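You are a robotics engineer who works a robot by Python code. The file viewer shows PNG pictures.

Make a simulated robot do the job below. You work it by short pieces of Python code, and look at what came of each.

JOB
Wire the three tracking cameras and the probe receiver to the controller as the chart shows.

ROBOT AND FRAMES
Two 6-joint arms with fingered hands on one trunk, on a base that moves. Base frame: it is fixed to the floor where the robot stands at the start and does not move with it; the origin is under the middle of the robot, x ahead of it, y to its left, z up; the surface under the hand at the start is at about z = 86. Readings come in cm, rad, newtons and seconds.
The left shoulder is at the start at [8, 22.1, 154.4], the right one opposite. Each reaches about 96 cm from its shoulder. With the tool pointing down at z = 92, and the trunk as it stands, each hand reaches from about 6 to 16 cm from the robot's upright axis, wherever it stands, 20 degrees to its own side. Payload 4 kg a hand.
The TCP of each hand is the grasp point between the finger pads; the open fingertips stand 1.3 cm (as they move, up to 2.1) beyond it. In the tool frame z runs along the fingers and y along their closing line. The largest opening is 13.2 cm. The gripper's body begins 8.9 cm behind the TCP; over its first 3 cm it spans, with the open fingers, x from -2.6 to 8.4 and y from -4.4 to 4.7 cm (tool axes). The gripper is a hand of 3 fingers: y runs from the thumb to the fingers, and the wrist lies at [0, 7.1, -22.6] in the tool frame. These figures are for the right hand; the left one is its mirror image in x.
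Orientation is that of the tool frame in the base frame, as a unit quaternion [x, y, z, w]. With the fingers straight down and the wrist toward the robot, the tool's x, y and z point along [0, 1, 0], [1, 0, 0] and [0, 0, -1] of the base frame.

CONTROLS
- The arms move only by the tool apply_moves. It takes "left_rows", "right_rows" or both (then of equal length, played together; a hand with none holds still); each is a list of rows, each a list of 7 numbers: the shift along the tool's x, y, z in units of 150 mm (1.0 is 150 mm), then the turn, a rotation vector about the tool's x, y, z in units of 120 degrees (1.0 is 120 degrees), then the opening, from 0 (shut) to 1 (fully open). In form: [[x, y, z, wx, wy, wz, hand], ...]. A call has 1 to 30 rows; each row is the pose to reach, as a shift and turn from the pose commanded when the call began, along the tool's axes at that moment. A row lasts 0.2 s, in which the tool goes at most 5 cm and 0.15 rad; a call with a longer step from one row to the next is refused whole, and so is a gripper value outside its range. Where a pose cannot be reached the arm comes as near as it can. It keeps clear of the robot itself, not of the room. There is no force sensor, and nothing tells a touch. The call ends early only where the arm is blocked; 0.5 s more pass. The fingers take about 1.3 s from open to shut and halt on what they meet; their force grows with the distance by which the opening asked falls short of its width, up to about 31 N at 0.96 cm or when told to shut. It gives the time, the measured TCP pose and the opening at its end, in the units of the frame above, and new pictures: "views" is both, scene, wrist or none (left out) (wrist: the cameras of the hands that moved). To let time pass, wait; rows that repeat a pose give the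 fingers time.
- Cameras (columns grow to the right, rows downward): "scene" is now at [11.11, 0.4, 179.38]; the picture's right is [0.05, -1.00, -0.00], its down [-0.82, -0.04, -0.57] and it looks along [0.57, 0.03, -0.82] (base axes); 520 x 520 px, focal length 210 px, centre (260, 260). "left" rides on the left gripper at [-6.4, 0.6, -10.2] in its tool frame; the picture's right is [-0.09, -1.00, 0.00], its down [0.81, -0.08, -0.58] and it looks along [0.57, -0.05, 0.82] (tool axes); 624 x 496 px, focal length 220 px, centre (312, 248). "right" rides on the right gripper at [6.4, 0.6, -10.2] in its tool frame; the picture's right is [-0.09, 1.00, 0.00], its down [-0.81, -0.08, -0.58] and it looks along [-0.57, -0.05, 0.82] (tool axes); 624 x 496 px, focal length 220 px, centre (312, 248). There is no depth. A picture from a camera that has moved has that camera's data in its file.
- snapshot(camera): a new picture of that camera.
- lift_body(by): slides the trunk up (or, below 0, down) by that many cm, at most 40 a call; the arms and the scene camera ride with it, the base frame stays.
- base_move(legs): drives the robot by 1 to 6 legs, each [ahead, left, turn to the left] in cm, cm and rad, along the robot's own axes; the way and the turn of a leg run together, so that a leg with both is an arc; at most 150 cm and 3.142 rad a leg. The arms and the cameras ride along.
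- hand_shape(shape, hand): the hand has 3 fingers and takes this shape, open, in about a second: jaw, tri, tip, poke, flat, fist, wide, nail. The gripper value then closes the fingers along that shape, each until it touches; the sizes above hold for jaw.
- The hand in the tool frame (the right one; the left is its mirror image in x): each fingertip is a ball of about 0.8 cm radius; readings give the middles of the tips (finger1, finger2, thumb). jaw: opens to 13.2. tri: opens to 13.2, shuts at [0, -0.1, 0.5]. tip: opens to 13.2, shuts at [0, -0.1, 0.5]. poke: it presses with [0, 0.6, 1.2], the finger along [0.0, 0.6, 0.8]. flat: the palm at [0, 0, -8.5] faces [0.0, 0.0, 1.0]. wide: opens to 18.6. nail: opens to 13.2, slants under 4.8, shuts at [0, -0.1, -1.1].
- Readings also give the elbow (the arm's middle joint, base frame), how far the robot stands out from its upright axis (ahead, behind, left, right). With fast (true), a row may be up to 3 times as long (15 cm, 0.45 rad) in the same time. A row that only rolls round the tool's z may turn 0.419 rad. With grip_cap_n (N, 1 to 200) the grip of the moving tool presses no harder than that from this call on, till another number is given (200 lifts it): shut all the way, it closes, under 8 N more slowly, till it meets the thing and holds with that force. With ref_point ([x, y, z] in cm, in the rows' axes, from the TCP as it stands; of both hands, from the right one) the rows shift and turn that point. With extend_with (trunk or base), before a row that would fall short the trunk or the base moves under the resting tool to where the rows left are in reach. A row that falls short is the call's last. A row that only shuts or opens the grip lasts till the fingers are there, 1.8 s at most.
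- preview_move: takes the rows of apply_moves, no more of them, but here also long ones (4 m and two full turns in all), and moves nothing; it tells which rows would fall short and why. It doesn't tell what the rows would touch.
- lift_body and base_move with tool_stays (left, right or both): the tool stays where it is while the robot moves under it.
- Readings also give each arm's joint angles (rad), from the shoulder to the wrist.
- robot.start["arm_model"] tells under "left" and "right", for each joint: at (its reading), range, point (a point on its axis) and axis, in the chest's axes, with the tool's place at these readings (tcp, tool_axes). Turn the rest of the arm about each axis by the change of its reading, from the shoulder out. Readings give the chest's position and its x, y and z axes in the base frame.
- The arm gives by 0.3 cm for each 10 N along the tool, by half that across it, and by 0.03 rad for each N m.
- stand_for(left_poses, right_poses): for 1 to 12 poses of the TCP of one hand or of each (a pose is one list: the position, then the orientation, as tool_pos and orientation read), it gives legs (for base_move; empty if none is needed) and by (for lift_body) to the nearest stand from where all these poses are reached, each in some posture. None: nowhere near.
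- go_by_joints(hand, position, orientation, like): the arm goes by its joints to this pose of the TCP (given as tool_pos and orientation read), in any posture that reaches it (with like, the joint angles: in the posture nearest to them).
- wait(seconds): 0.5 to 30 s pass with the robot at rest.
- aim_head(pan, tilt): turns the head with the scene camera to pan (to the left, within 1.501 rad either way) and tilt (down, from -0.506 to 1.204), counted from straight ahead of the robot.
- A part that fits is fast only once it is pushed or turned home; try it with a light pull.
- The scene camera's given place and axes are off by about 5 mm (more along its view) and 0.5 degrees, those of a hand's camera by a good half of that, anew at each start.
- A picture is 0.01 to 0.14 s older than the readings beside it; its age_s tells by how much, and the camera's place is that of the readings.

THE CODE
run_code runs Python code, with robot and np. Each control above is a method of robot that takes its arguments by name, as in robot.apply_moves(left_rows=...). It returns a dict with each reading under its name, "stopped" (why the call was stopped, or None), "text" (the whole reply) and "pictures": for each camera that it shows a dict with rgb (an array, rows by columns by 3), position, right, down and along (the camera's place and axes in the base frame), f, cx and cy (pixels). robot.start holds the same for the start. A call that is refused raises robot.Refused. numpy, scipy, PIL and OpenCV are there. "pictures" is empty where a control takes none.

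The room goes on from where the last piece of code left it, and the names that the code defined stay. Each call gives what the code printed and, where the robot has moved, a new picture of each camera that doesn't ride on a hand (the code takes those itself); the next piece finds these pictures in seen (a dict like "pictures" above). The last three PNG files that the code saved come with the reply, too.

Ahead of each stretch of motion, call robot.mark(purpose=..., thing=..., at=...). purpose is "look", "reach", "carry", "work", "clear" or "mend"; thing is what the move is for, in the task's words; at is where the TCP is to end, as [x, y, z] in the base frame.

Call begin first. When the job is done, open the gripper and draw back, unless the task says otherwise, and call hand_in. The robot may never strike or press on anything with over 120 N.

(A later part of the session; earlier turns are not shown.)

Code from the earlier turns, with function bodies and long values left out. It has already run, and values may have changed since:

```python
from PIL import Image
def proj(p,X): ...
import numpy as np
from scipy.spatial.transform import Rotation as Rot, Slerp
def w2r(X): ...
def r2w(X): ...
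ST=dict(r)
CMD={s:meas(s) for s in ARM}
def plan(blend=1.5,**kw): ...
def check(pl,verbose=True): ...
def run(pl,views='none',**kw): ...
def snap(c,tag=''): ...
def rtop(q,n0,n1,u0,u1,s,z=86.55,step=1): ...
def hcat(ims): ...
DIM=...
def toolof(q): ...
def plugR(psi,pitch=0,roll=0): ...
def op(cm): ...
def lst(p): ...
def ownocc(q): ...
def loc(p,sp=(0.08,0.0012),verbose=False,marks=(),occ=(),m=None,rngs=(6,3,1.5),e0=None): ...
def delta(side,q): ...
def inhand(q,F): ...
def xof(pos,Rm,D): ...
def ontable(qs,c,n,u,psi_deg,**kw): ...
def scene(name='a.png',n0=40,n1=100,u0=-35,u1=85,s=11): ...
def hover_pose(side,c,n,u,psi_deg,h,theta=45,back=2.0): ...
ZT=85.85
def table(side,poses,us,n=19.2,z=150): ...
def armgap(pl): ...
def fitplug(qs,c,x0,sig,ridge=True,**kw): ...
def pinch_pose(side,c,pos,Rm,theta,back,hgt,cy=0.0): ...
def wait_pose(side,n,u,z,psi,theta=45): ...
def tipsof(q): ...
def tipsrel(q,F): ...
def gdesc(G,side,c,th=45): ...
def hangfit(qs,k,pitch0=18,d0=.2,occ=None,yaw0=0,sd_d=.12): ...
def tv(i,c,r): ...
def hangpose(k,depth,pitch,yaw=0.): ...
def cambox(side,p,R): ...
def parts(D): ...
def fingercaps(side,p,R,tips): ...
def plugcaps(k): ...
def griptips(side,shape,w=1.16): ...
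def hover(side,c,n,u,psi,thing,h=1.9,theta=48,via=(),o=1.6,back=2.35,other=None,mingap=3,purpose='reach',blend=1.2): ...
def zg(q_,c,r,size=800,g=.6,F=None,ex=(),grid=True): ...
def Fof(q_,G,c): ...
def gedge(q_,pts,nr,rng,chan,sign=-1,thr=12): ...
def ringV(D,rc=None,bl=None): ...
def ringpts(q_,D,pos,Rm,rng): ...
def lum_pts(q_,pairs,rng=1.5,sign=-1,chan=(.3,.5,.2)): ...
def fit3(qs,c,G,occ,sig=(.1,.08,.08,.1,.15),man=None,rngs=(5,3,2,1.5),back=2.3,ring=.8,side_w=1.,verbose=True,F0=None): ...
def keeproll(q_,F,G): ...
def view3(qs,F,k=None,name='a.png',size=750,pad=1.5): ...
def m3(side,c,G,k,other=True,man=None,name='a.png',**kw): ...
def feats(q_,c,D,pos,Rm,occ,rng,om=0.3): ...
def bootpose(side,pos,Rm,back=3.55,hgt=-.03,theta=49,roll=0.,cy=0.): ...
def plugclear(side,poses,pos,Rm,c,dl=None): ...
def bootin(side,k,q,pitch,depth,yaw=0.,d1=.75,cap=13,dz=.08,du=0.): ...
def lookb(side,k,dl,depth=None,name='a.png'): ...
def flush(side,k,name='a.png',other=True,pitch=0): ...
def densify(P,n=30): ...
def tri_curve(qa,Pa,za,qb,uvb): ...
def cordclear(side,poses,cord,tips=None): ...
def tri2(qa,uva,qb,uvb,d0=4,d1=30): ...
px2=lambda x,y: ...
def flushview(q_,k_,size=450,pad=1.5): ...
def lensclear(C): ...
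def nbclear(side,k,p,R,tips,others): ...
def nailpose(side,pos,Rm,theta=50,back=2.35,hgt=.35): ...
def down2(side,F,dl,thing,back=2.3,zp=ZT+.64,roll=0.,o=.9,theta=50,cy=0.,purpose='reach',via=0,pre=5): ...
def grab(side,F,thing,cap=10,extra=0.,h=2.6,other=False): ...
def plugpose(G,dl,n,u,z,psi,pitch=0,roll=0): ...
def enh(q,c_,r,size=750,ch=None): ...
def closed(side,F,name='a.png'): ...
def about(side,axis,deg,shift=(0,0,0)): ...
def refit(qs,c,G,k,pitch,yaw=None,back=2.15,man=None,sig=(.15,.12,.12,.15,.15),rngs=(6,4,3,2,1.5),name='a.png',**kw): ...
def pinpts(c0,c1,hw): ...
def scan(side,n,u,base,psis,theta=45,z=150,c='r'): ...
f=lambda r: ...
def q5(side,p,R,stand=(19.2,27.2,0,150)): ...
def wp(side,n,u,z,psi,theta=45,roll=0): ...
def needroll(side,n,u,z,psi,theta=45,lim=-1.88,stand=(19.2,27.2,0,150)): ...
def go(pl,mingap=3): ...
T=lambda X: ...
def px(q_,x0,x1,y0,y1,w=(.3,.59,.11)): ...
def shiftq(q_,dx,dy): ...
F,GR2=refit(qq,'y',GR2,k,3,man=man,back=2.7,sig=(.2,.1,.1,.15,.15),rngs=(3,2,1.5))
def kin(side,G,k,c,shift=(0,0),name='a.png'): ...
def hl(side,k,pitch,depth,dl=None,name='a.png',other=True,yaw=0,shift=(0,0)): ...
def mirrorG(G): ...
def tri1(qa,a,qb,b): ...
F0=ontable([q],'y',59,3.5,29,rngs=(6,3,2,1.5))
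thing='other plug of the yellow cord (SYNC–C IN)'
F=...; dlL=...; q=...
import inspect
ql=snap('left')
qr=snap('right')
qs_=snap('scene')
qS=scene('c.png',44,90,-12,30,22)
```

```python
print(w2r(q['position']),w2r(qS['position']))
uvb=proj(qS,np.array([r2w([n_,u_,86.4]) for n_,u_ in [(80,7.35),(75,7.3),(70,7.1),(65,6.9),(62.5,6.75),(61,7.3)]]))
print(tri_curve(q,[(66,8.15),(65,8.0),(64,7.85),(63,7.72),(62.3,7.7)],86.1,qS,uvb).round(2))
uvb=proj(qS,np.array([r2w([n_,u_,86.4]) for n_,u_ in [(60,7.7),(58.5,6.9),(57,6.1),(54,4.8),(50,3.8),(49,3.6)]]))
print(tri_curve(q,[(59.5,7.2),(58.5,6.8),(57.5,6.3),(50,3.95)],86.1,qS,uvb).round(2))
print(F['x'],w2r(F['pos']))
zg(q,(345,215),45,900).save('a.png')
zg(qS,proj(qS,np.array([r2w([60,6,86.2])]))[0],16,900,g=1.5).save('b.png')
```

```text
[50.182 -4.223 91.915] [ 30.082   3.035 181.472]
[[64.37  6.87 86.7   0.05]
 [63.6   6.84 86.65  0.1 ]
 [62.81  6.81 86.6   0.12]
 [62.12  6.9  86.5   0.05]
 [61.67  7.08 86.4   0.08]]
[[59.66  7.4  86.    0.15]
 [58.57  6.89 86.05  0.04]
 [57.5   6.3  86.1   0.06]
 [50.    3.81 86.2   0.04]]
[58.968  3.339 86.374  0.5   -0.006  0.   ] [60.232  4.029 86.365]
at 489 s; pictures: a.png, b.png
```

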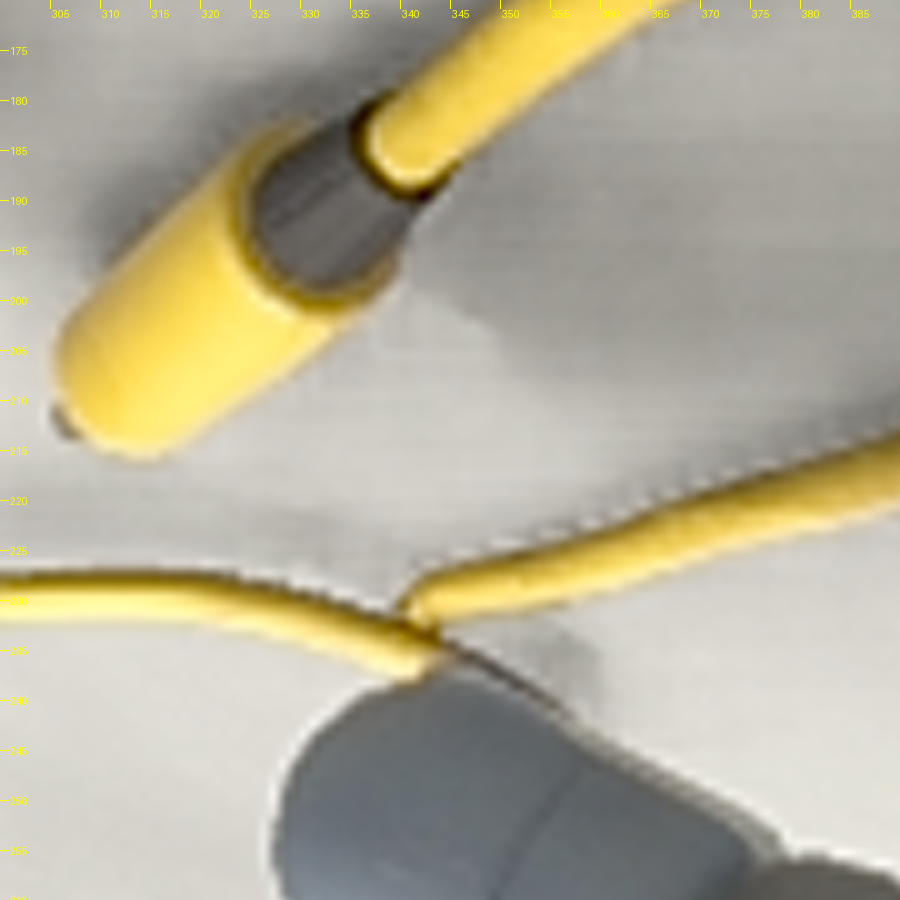

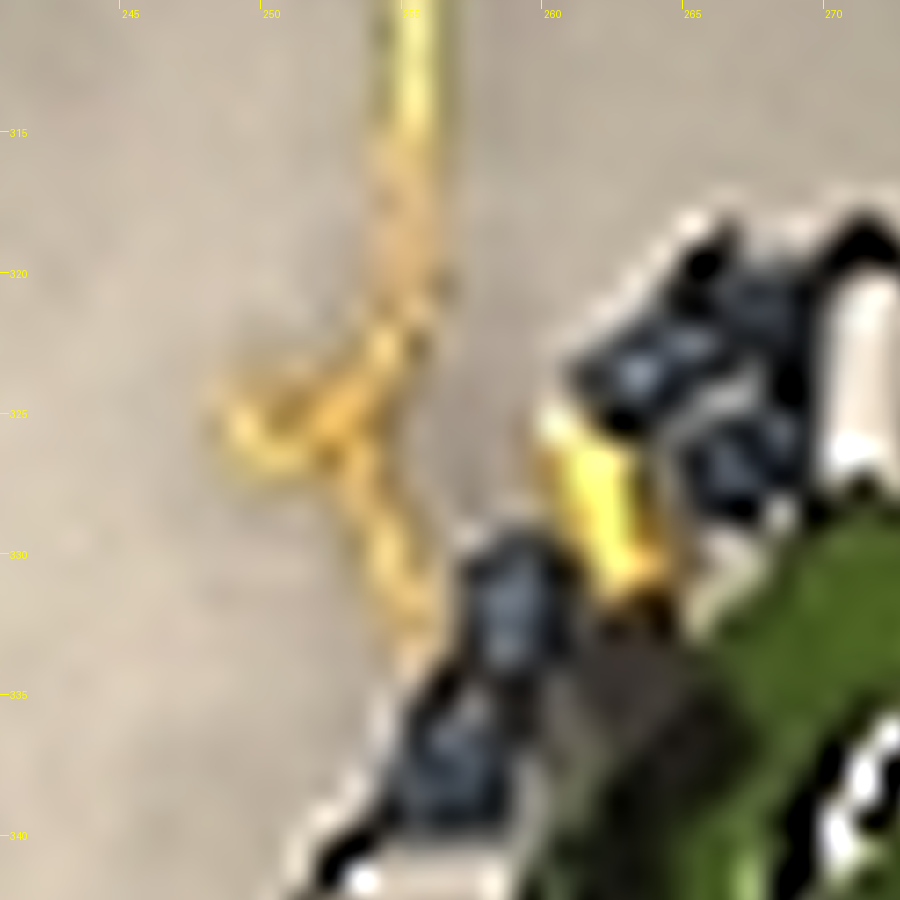

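```python
for nm,(n_,u_,ps) in dict(A=(56.9,6.0,58),A2=(56.9,6.0,52),C=(63.5,6.85,38)).items():
    p_,R_=pinch_pose('left','y',r2w([n_,u_,ZT+.9]),plugR(np.radians(ps+6),0,np.radians(-5)),45,0,0,0)
    pl=plan(blend=.8,left=[(p_+[0,0,1.5],R_,op(1),.5),(p_,R_,op(1),.3)])
    print(nm,check(pl),armgap(pl))
print(ST['left_joint angles'],ST['right_joint angles'])
print([ (j['range']) for j in robot.start['arm_model']['left']['joints']] if 'joints' in robot.start['arm_model']['left'] else robot.start['arm_model']['left'].keys())
```

```text
left rows 13 min margin [0.9  1.25 0.9  2.42 0.12 1.83] max step 0.06 end q [-0.83  0.24  0.    0.93 -0.09 -1.82  1.18]
A True 9.0
left rows 12 min margin [0.9  1.25 0.95 2.42 0.12 1.91] max step 0.06 end q [-0.85  0.21  0.    0.98 -0.14 -1.83  1.09]
A2 True 9.0
left rows 8 min margin [0.92 1.26 0.9  2.42 0.17 2.21] max step 0.05 end q [-0.76  0.24  0.    0.93 -0.33 -1.74  0.79]
C True 9.4
[-0.969, 0.093, 0.0, 1.187, -0.463, -1.848, 0.555] [0.161, 0.079, 0.0, 1.667, 0.602, -0.998, -2.283]
dict_keys(['at', 'range', 'point', 'axis', 'slides', 'tcp', 'tool_axes'])
at 489 s; pictures: none, as the robot has not moved
```

```python
q1,F1=down2('left',F,dlL,thing,back=2.3,zp=ZT+.7,o=.9,theta=45,pre=-6,roll=-5,cy=.05,purpose='mend')
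```

```text
left t 490.9 rig [58.81  3.62 86.54] err [-0.06  0.22  0.41] rot [0.31 0.28 0.01] open 0.89
y mid [58.97  3.24 86.37] ypr [27.5 -0.3  0. ] sd [0.04 0.03 0.01] [0.4 0.2 0.1] n [75] rms 0.2 bias [0.13 0.  ] bw 0.75
tips [[-1.21, 1.14, -1.11], [1.25, 1.25, -0.98], [-0.04, -1.03, -1.38]] rel plug [[-2.33, -1.17, 0.38], [-0.62, -0.08, 1.78], [-2.36, 1.34, 0.31]] true-cmd [0.01 0.24 0.29] was [0.02 0.2  0.21]
at 491 s; pictures: scene, a.png
```

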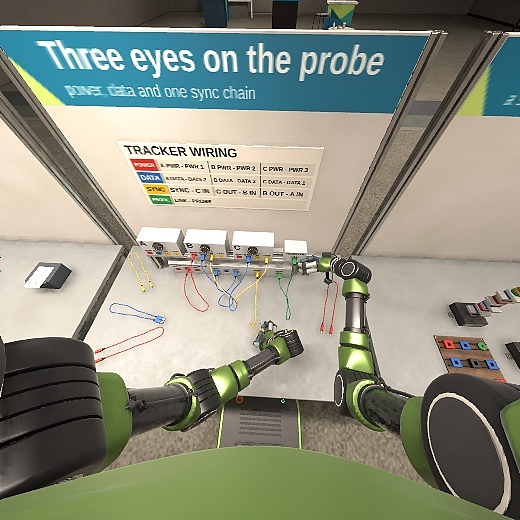

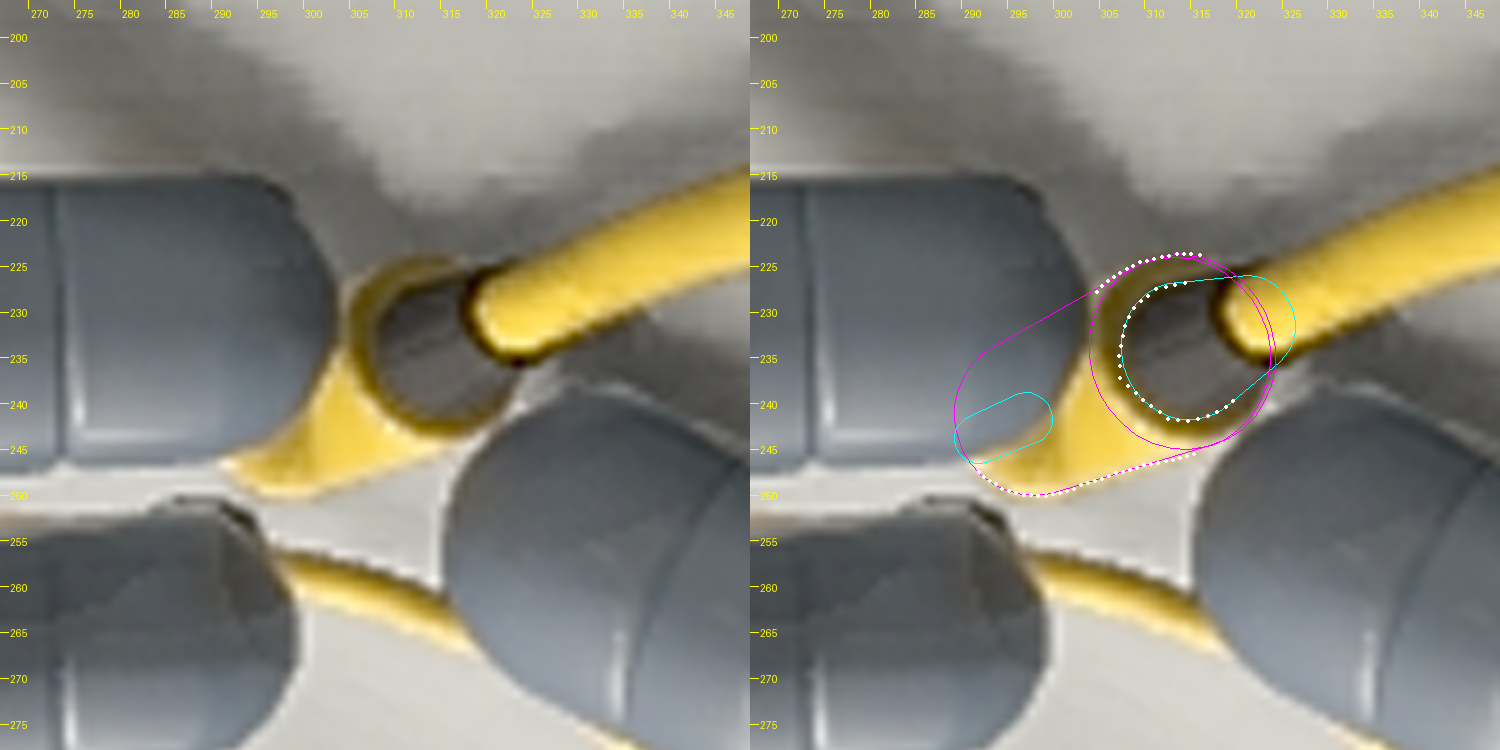

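```python
p0,R0=CMD['left']; p1=p0-F1['R'][:,1]*.08+[0,0,-.15]
robot.mark(purpose='mend',thing=thing,at=lst(p1))
run({'left':[(p1,R0,op(.9)),(p1,R0,0.)]},grip_cap_n=5)
qc,Fc,G=closed('left',F1)
```

```text
left t 492.2 rig [58.96  3.49 86.47] err [0.06 0.17 0.49] rot [ 0.1   0.39 -0.06] open 0.29
y mid [58.99  3.14 86.39] ypr [30.  -0.6  0. ] sd [0.05 0.05 0.02] [0.4 0.3 0.1] n [68] rms 0.24 bias [-0.01  0.  ] bw 0.74
closed [[-1.19, 1.04, -1.11], [1.2, 0.33, -1.21], [0.02, -1.02, -1.41]] [[-2.33, -1.11, 0.28], [-0.99, 0.63, 1.48], [-2.21, 1.33, 0.3]] [ 2.19  0.17 -0.17] yaw,pitch,roll [7.3 0.4 4.9] true-cmd [0.09 0.18 0.39]
at 492 s; pictures: scene, a.png
```

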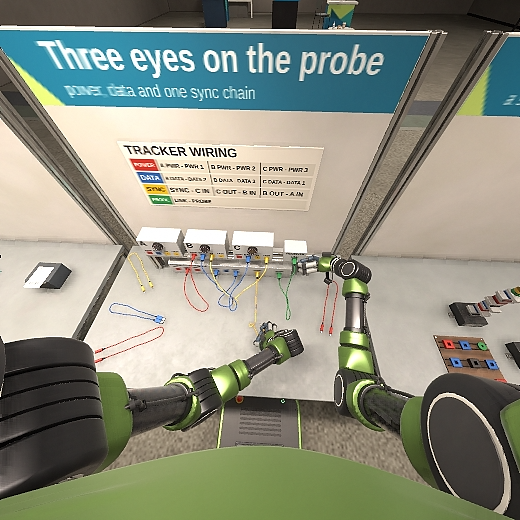

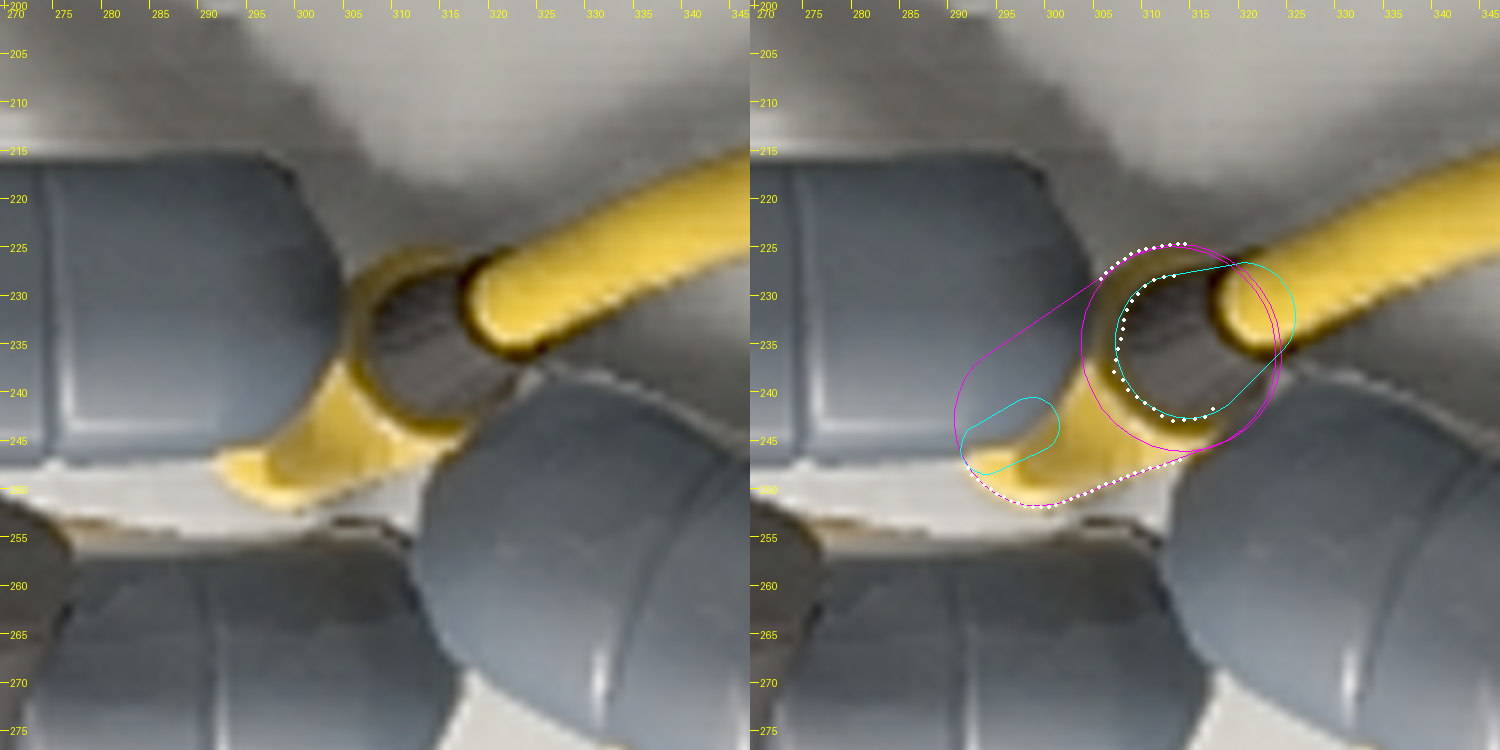

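```python
p0,R0=CMD['left']; a_=plugpose(G,dlL,56.9+2.3*np.cos(np.radians(58)),6.0+2.3*np.sin(np.radians(58)),ZT+1.35,58)
pl=plan(blend=1.,left=[(p0+[0,0,1.3],R0,0.,.35),(a_[0]+[0,0,.2],a_[1],0.,.9),(*a_,0.,.3)])
robot.mark(purpose='mend',thing=thing,at=lst(a_[0])); print(check(pl),len(pl['left']))
run(pl,grip_cap_n=8)
F2,G2,dl2,qs=m3('left','y',G,None,other=False)
q=qs[0]; qS=snap('scene'); qS=loc(qS,sp=(.1,.001),rngs=(2,1.5))
hcat([zg(q,(330,225),110,800),rtop(q,48,66,-2,16,44,z=86.05,step=1)]).save('b.png')
```

```text
left rows 7 min margin [0.91 1.23 1.03 2.44 0.17 2.01] max step 0.09 end q [-0.88  0.16  0.    1.06 -0.2  -1.84  0.99]
True 7
left t 494.3 rig [57.24  6.83 86.91] err [ 0.07 -0.03 -0.07] rot [-0.25  0.35 -0.14] open 0.0
pivot shift [ 0.01 -0.01 -0.17] yaw,pitch [61.1 -2.2] tip sd [0.02  0.054 0.022] n [67] rms 0.37
front face from pinch [ 2.17  0.29 -0.39] yaw,pitch,roll [10.5 -1.   4.9] tips rel [[-2.28, -1.15, 0.36], [-0.98, 0.71, 1.55], [-2.05, 1.2, 0.46]]
true-cmd [0.14 0.16 0.02] tips [[-1.19, 1.09, -0.96], [1.19, 0.16, -1.11], [0.01, -0.88, -1.3]]
at 494 s; pictures: scene, a.png, b.png
```

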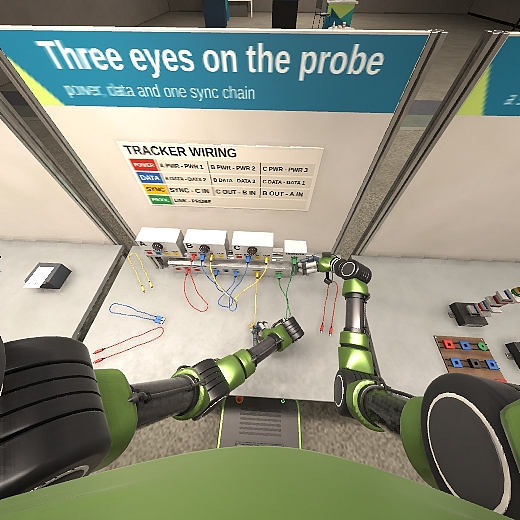

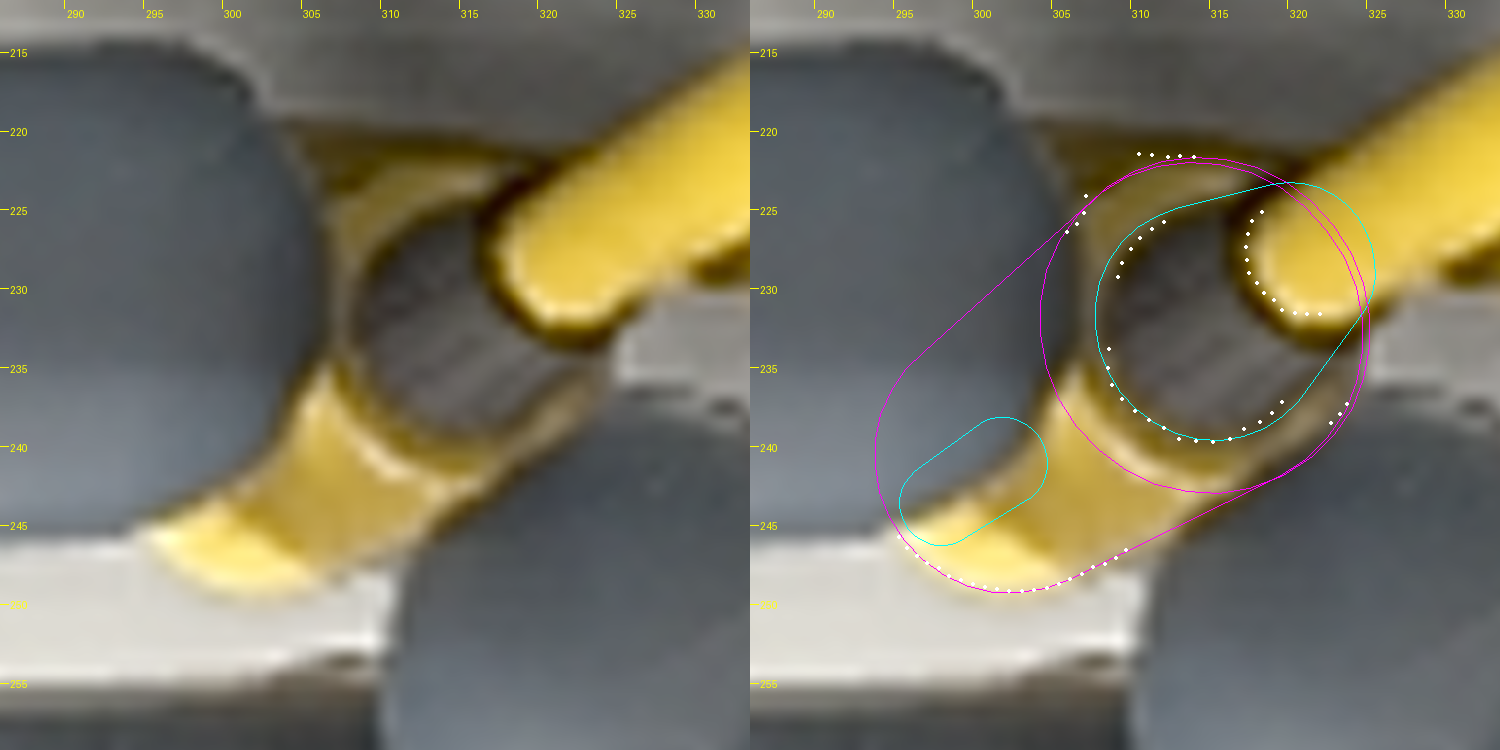

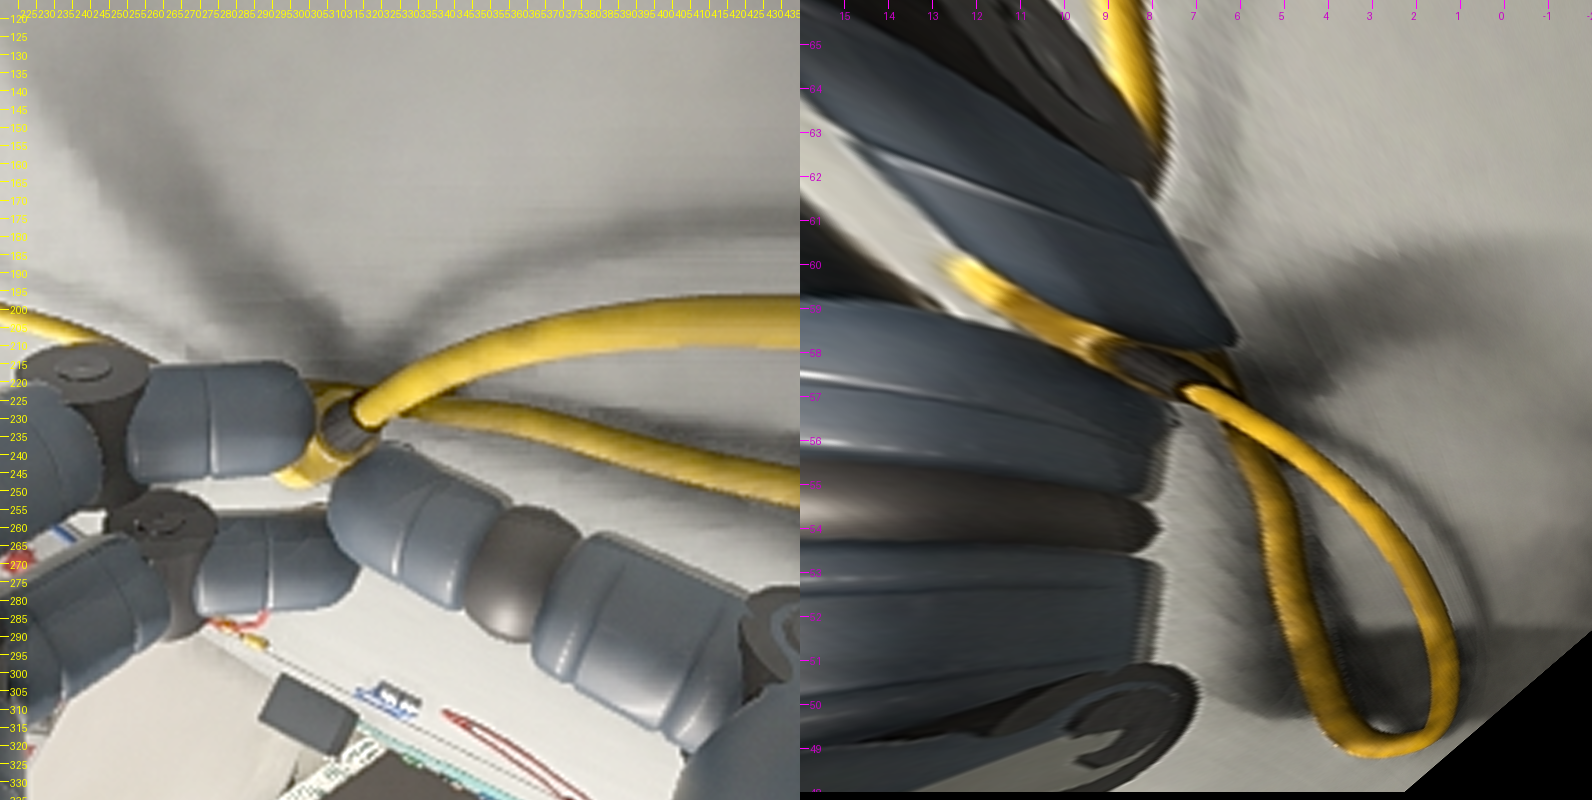

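```python
pv=F2['pos']-F2['R'][:,0]*2.3; print(w2r(pv)-[0,0,ZT])
d0=max(0,pv[2]-(ZT+.9)); p0,R0=CMD['left']; p1=p0-[0,0,d0]; p2=p1-[0,0,.42]
robot.mark(purpose='mend',thing=thing,at=lst(p2))
run({'left':[(p1,R0,0.),(p1,R0,0.),(p1,R0,op(1.15)),((p1+p2)/2,R0,op(1.15)),(p2,R0,op(1.15))]},grip_cap_n=5)
q=loc(snap('left'),sp=(.15,.002)); x_=F2['x'].copy(); x_[2]=ZT+.85; x_[4]=-.08
F3=fitplug([q],'y',x_,[.15,.15,.15,.1,.1,.001],occ=[ownocc(q)],sb=.1,rngs=(8,5,3,2,1.5),ridge=False)
print(ST['left_fingertips'],tipsrel(q,F3).round(2).tolist(),w2r(delta('left',q)[0]).round(2)); view3([q],F3,pad=2.2)
```

```text
[57.032  5.943  1.005]
left t 496.3 rig [57.21  7.02 86.62] err [0.04 0.16 0.17] rot [-0.17 -0.11 -0.02] open 1.11
y mid [57.49  6.8  86.73] ypr [ 60.4 -10.3  -0. ] sd [0.05 0.11 0.03] [0.7 0.3 0.1] n [52] rms 0.16 bias [-0.14  0.  ] bw 0.7
[[-1.18, 1.35, -1.14], [1.14, 1.29, -1.15], [0.04, -1.4, -1.37]] [[-2.4, -1.28, 0.22], [-1.09, -0.22, 1.82], [-2.23, 1.76, -0.06]] [0.1  0.28 0.2 ]
at 496 s; pictures: scene, a.png
```

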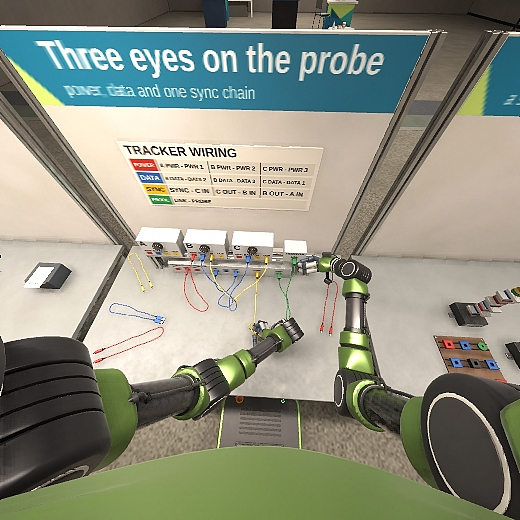

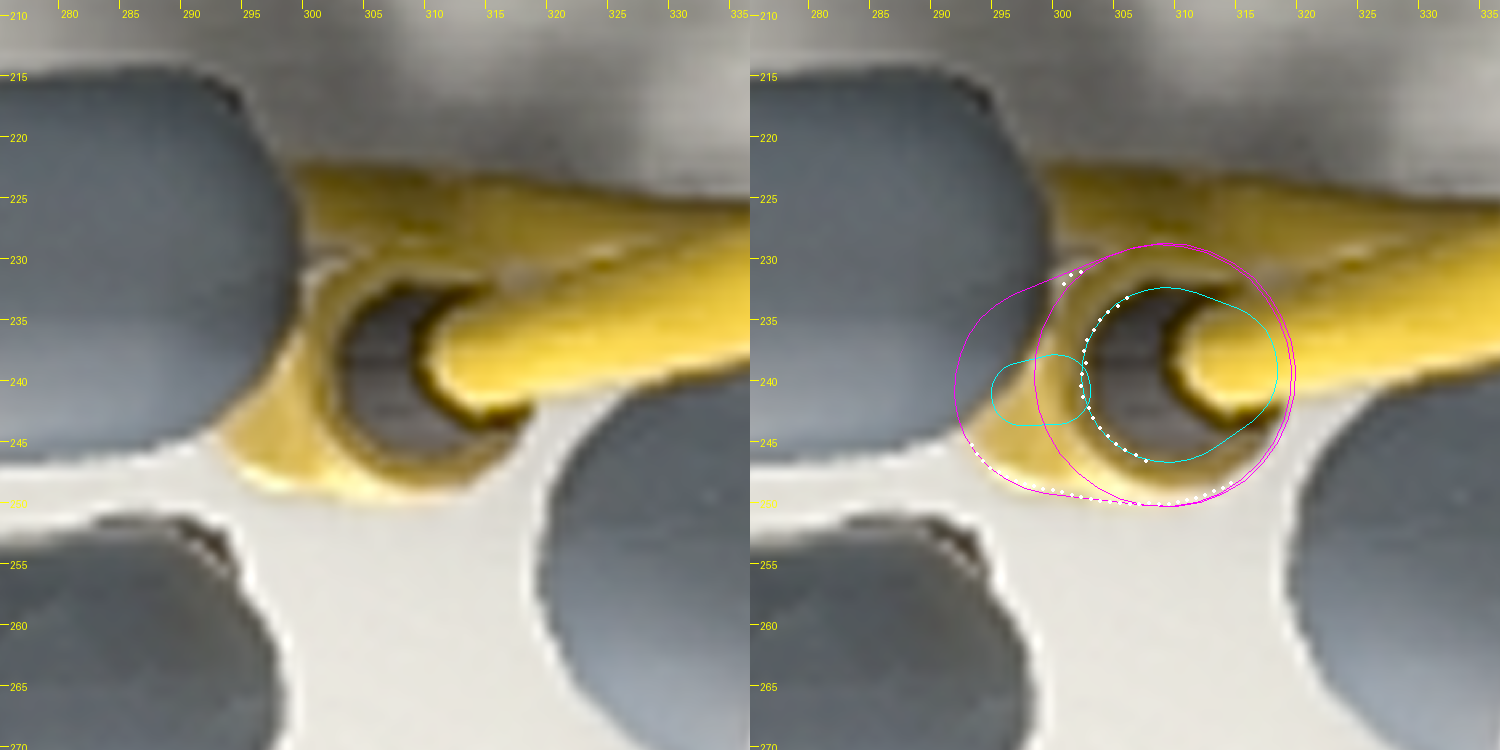

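```python
def rotc(side,axis,deg,shift=(0,0,0),c_t=None):
    p0,R0=CMD[side]; T=np.array(ST[side+'_fingertips']); c=p0+R0@((T[0]+T[2])/2 if c_t is None else c_t); Q=Rot.from_rotvec(np.array(axis)/np.linalg.norm(axis)*np.radians(deg)).as_matrix(); return c+Q@(p0-c)+shift,Q@R0
p1,R1=rotc('left',F3['R'][:,1],10,-F3['R'][:,1]*.2+[0,0,-.08])
pl=plan(blend=.5,left=[(p1,R1,op(1.15),.6)]); print(check(pl))
robot.mark(purpose='mend',thing=thing,at=lst(p1))
run({'left':pl['left']+[(p1,R1,op(1.15)),(p1,R1,0.)]},grip_cap_n=6)
qc=loc(snap('left'),sp=(.15,.002))
Fc=fitplug([qc],'y',F3['x'],[.15,.15,.15,.15,.12,.001],occ=[ownocc(qc)],sb=.1,rngs=(8,5,3,2,1.5),ridge=False); G=inhand(qc,Fc)
print(ST['left_fingertips'],tipsrel(qc,Fc).round(2).tolist(),gdesc(G,'left','y'),w2r(delta('left',qc)[0]).round(2)); view3([qc],Fc,pad=2.2)
```

```text
left rows 3 min margin [1.02 1.26 1.05 2.69 0.19 2.05] max step 0.05 end q [-0.79  0.11  0.    1.17 -0.11 -1.82  0.86]
True
left t 498.0 rig [57.22  6.7  86.43] err [-0.06  0.04  0.27] rot [-0.13  0.03  0.06] open 0.47
y mid [57.11  7.   86.66] ypr [55.9 -2.7 -0. ] sd [0.05 0.11 0.06] [0.6 0.9 0.1] n [45] rms 0.78 bias [-0.17  0.  ] bw 0.76
[[-1.21, 0.99, -1.05], [1.23, 1.0, -1.12], [-0.04, -0.96, -1.22]] [[-2.71, -1.71, 0.19], [-1.0, -0.51, 1.44], [-2.61, 0.6, 0.09]] ('front face from pinch', array([2.58, 0.72, 0.29]), 'yaw,pitch,roll', array([4.3, 8.1, 5.7])) [-0.11 -0.08  0.33]
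at 498 s; pictures: scene, a.png
```

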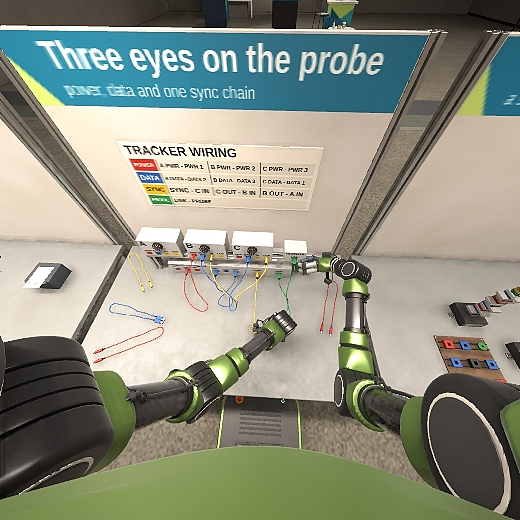

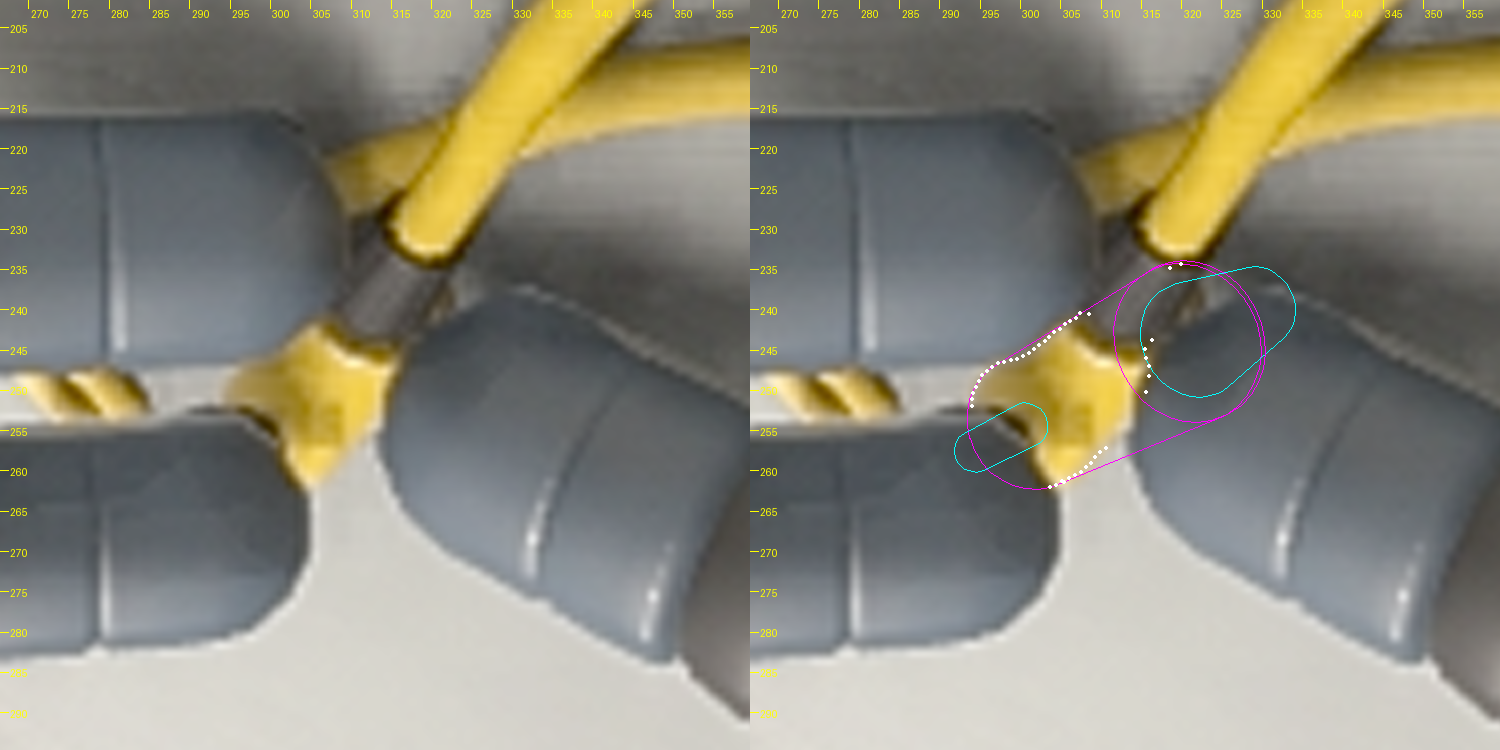

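```python
print(DIM['y'])
T=np.array(ST['left_fingertips']); tp,tR=toolof(qc); mid=tp+tR@((T[0]+T[2])/2); print('mid',w2r(mid)-[0,0,ZT],(w2r(tp+tR@T[0])-[0,0,ZT]).round(2),(w2r(tp+tR@T[2])-[0,0,ZT]).round(2))
res=[]
for yaw in (55,65,75):
  for pit in (-3,5,12):
    for bk in (2.4,2.8):
      Rm=plugR(np.radians(yaw),np.radians(pit)); pos=mid+Rm[:,0]*bk-[0,0,.25]
      Fx=fitplug([qc],'y',xof(pos,Rm,DIM['y']),[.2,.2,.2,.15,.15,.001],occ=[ownocc(qc)],sb=.1,rngs=(4,3,2,1.5),ridge=False); res.append(Fx)
zg(qc,(312,243),30,900,g=.5).save('b.png')
```

```text
{'L': 2.88, 'w': 1.05, 'h': 1.05, 'nl': 1.36, 'nw': 0.35, 'nh': 0.35, 'box': False, 'hw': 0.44, 'hh': 0.44, 'ct': 0.15, 'er': 0.07, 'bw': 0.74, 'bl': 0.88, 'rc': 0.17, 'bl2': 0.95}
mid [56.736  5.543  1.29 ] [57.66  4.88  1.29] [55.81  6.21  1.29]
y mid [57.17  6.46 86.8 ] ypr [67.4 -3.7 -0. ] sd [0.05 0.15 0.07] [0.6 0.9 0.1] n [30] rms 0.21 bias [-0.13  0.  ] bw 0.74
y mid [57.26  6.7  86.7 ] ypr [67.4 -3.  -0. ] sd [0.05 0.15 0.07] [0.5 0.9 0.1] n [33] rms 0.34 bias [-0.1  0. ] bw 0.74
y mid [57.17  6.44 86.82] ypr [67.5 -3.4 -0. ] sd [0.05 0.15 0.07] [0.5 0.9 0.1] n [32] rms 0.21 bias [-0.14  0.  ] bw 0.74
y mid [57.26  6.68 86.72] ypr [67.5 -2.7  0. ] sd [0.05 0.15 0.07] [0.5 0.9 0.1] n [32] rms 0.25 bias [-0.12  0.  ] bw 0.73
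y mid [57.16  6.42 86.83] ypr [67.3 -3.4 -0. ] sd [0.05 0.15 0.07] [0.6 0.9 0.1] n [32] rms 0.22 bias [-0.15  0.  ] bw 0.74
y mid [57.25  6.65 86.75] ypr [67.2 -2.3  0. ] sd [0.05 0.15 0.07] [0.5 1.  0.1] n [30] rms 0.22 bias [-0.13  0.  ] bw 0.73
y mid [57.18  6.49 86.8 ] ypr [67.4 -3.5 -0. ] sd [0.05 0.15 0.07] [0.5 0.9 0.1] n [31] rms 0.21 bias [-0.13  0.  ] bw 0.73
y mid [57.28  6.74 86.69] ypr [67.4 -2.6  0. ] sd [0.05 0.15 0.07] [0.5 0.9 0.1] n [32] rms 0.26 bias [-0.1  0. ] bw 0.73
y mid [57.17  6.46 86.81] ypr [67.6 -3.7 -0. ] sd [0.05 0.15 0.07] [0.5 0.8 0.1] n [34] rms 0.31 bias [-0.14  0.  ] bw 0.74
y mid [57.26  6.7  86.7 ] ypr [67.4 -2.8 -0. ] sd [0.05 0.15 0.07] [0.5 0.9 0.1] n [32] rms 0.25 bias [-0.11  0.  ] bw 0.74
y mid [57.15  6.41 86.83] ypr [67.5 -3.7 -0. ] sd [0.05 0.15 0.07] [0.6 0.8 0.1] n [31] rms 0.27 bias [-0.14  0.  ] bw 0.74
y mid [57.24  6.66 86.73] ypr [67.1 -2.7 -0. ] sd [0.05 0.15 0.07] [0.6 0.9 0.1] n [31] rms 0.23 bias [-0.13  0.  ] bw 0.73
y mid [57.17  6.47 86.79] ypr [67.5 -3.8 -0. ] sd [0.05 0.15 0.07] [0.6 0.9 0.1] n [31] rms 0.3 bias [-0.13  0.  ] bw 0.74
y mid [57.18  6.75 86.53] ypr [69.7 -8.5 -0. ] sd [0.06 0.16 0.08] [0.6 0.7 0.1] n [39] rms 1.05 bias [-0.12  0.  ] bw 0.73
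y mid [57.17  6.45 86.81] ypr [67.5 -3.6 -0. ] sd [0.05 0.15 0.07] [0.6 0.8 0.1] n [32] rms 0.28 bias [-0.14  0.  ] bw 0.74
y mid [57.28  6.74 86.72] ypr [67.2 -1.8 -0. ] sd [0.05 0.15 0.07] [0.5 1.  0.1] n [31] rms 0.26 bias [-0.13  0.  ] bw 0.73
y mid [56.85  6.53 87.12] ypr [79.7  7.  -0. ] sd [0.07 0.18 0.15] [1.8 5.6 0.1] n [20] rms 0.65 bias [-0.11  0.  ] bw 0.74
y mid [57.26  6.68 86.74] ypr [67.2 -1.7  0. ] sd [0.05 0.15 0.07] [0.5 1.  0.1] n [30] rms 0.21 bias [-0.14  0.  ] bw 0.73
at 498 s; pictures: b.png
```

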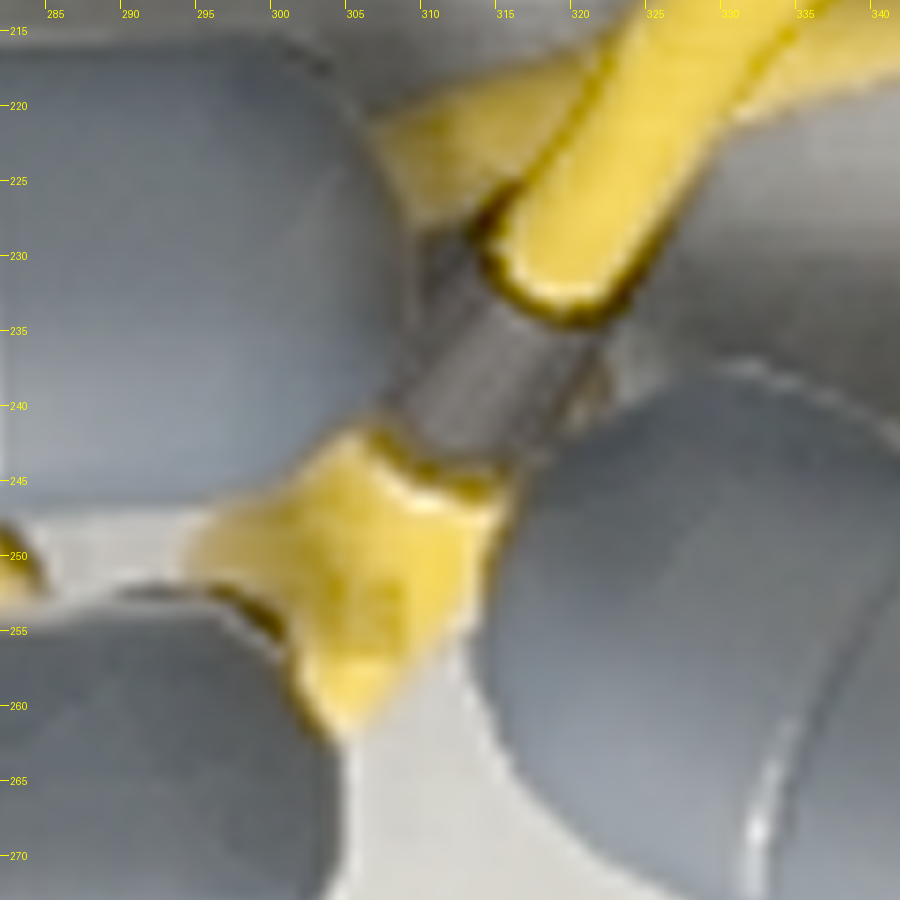

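```python
for i in (2,5,17): print(tipsrel(qc,res[i]).round(2).tolist(), gdesc(inhand(qc,res[i]),'left','y'))
view3([qc],res[2],pad=1.8,name='a.png'); view3([qc],res[17],pad=1.8,name='b.png')
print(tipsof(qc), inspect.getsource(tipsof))
hcat([zg(qc,(330,235),110,800),rtop(qc,48,66,-2,16,44,z=86.05,step=1)]).save('c.png')
```

```text
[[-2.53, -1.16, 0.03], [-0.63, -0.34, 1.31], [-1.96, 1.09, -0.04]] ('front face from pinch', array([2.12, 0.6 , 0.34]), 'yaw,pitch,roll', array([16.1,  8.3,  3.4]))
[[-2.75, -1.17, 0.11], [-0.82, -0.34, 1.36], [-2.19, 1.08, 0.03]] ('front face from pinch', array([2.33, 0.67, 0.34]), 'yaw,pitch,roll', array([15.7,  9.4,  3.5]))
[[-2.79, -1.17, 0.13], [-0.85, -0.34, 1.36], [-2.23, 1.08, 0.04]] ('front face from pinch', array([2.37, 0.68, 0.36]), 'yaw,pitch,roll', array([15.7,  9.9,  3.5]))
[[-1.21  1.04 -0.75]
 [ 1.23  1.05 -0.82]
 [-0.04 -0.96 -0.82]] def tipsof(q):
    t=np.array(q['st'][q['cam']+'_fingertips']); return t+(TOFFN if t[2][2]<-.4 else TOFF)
at 498 s; pictures: a.png, b.png, c.png
```

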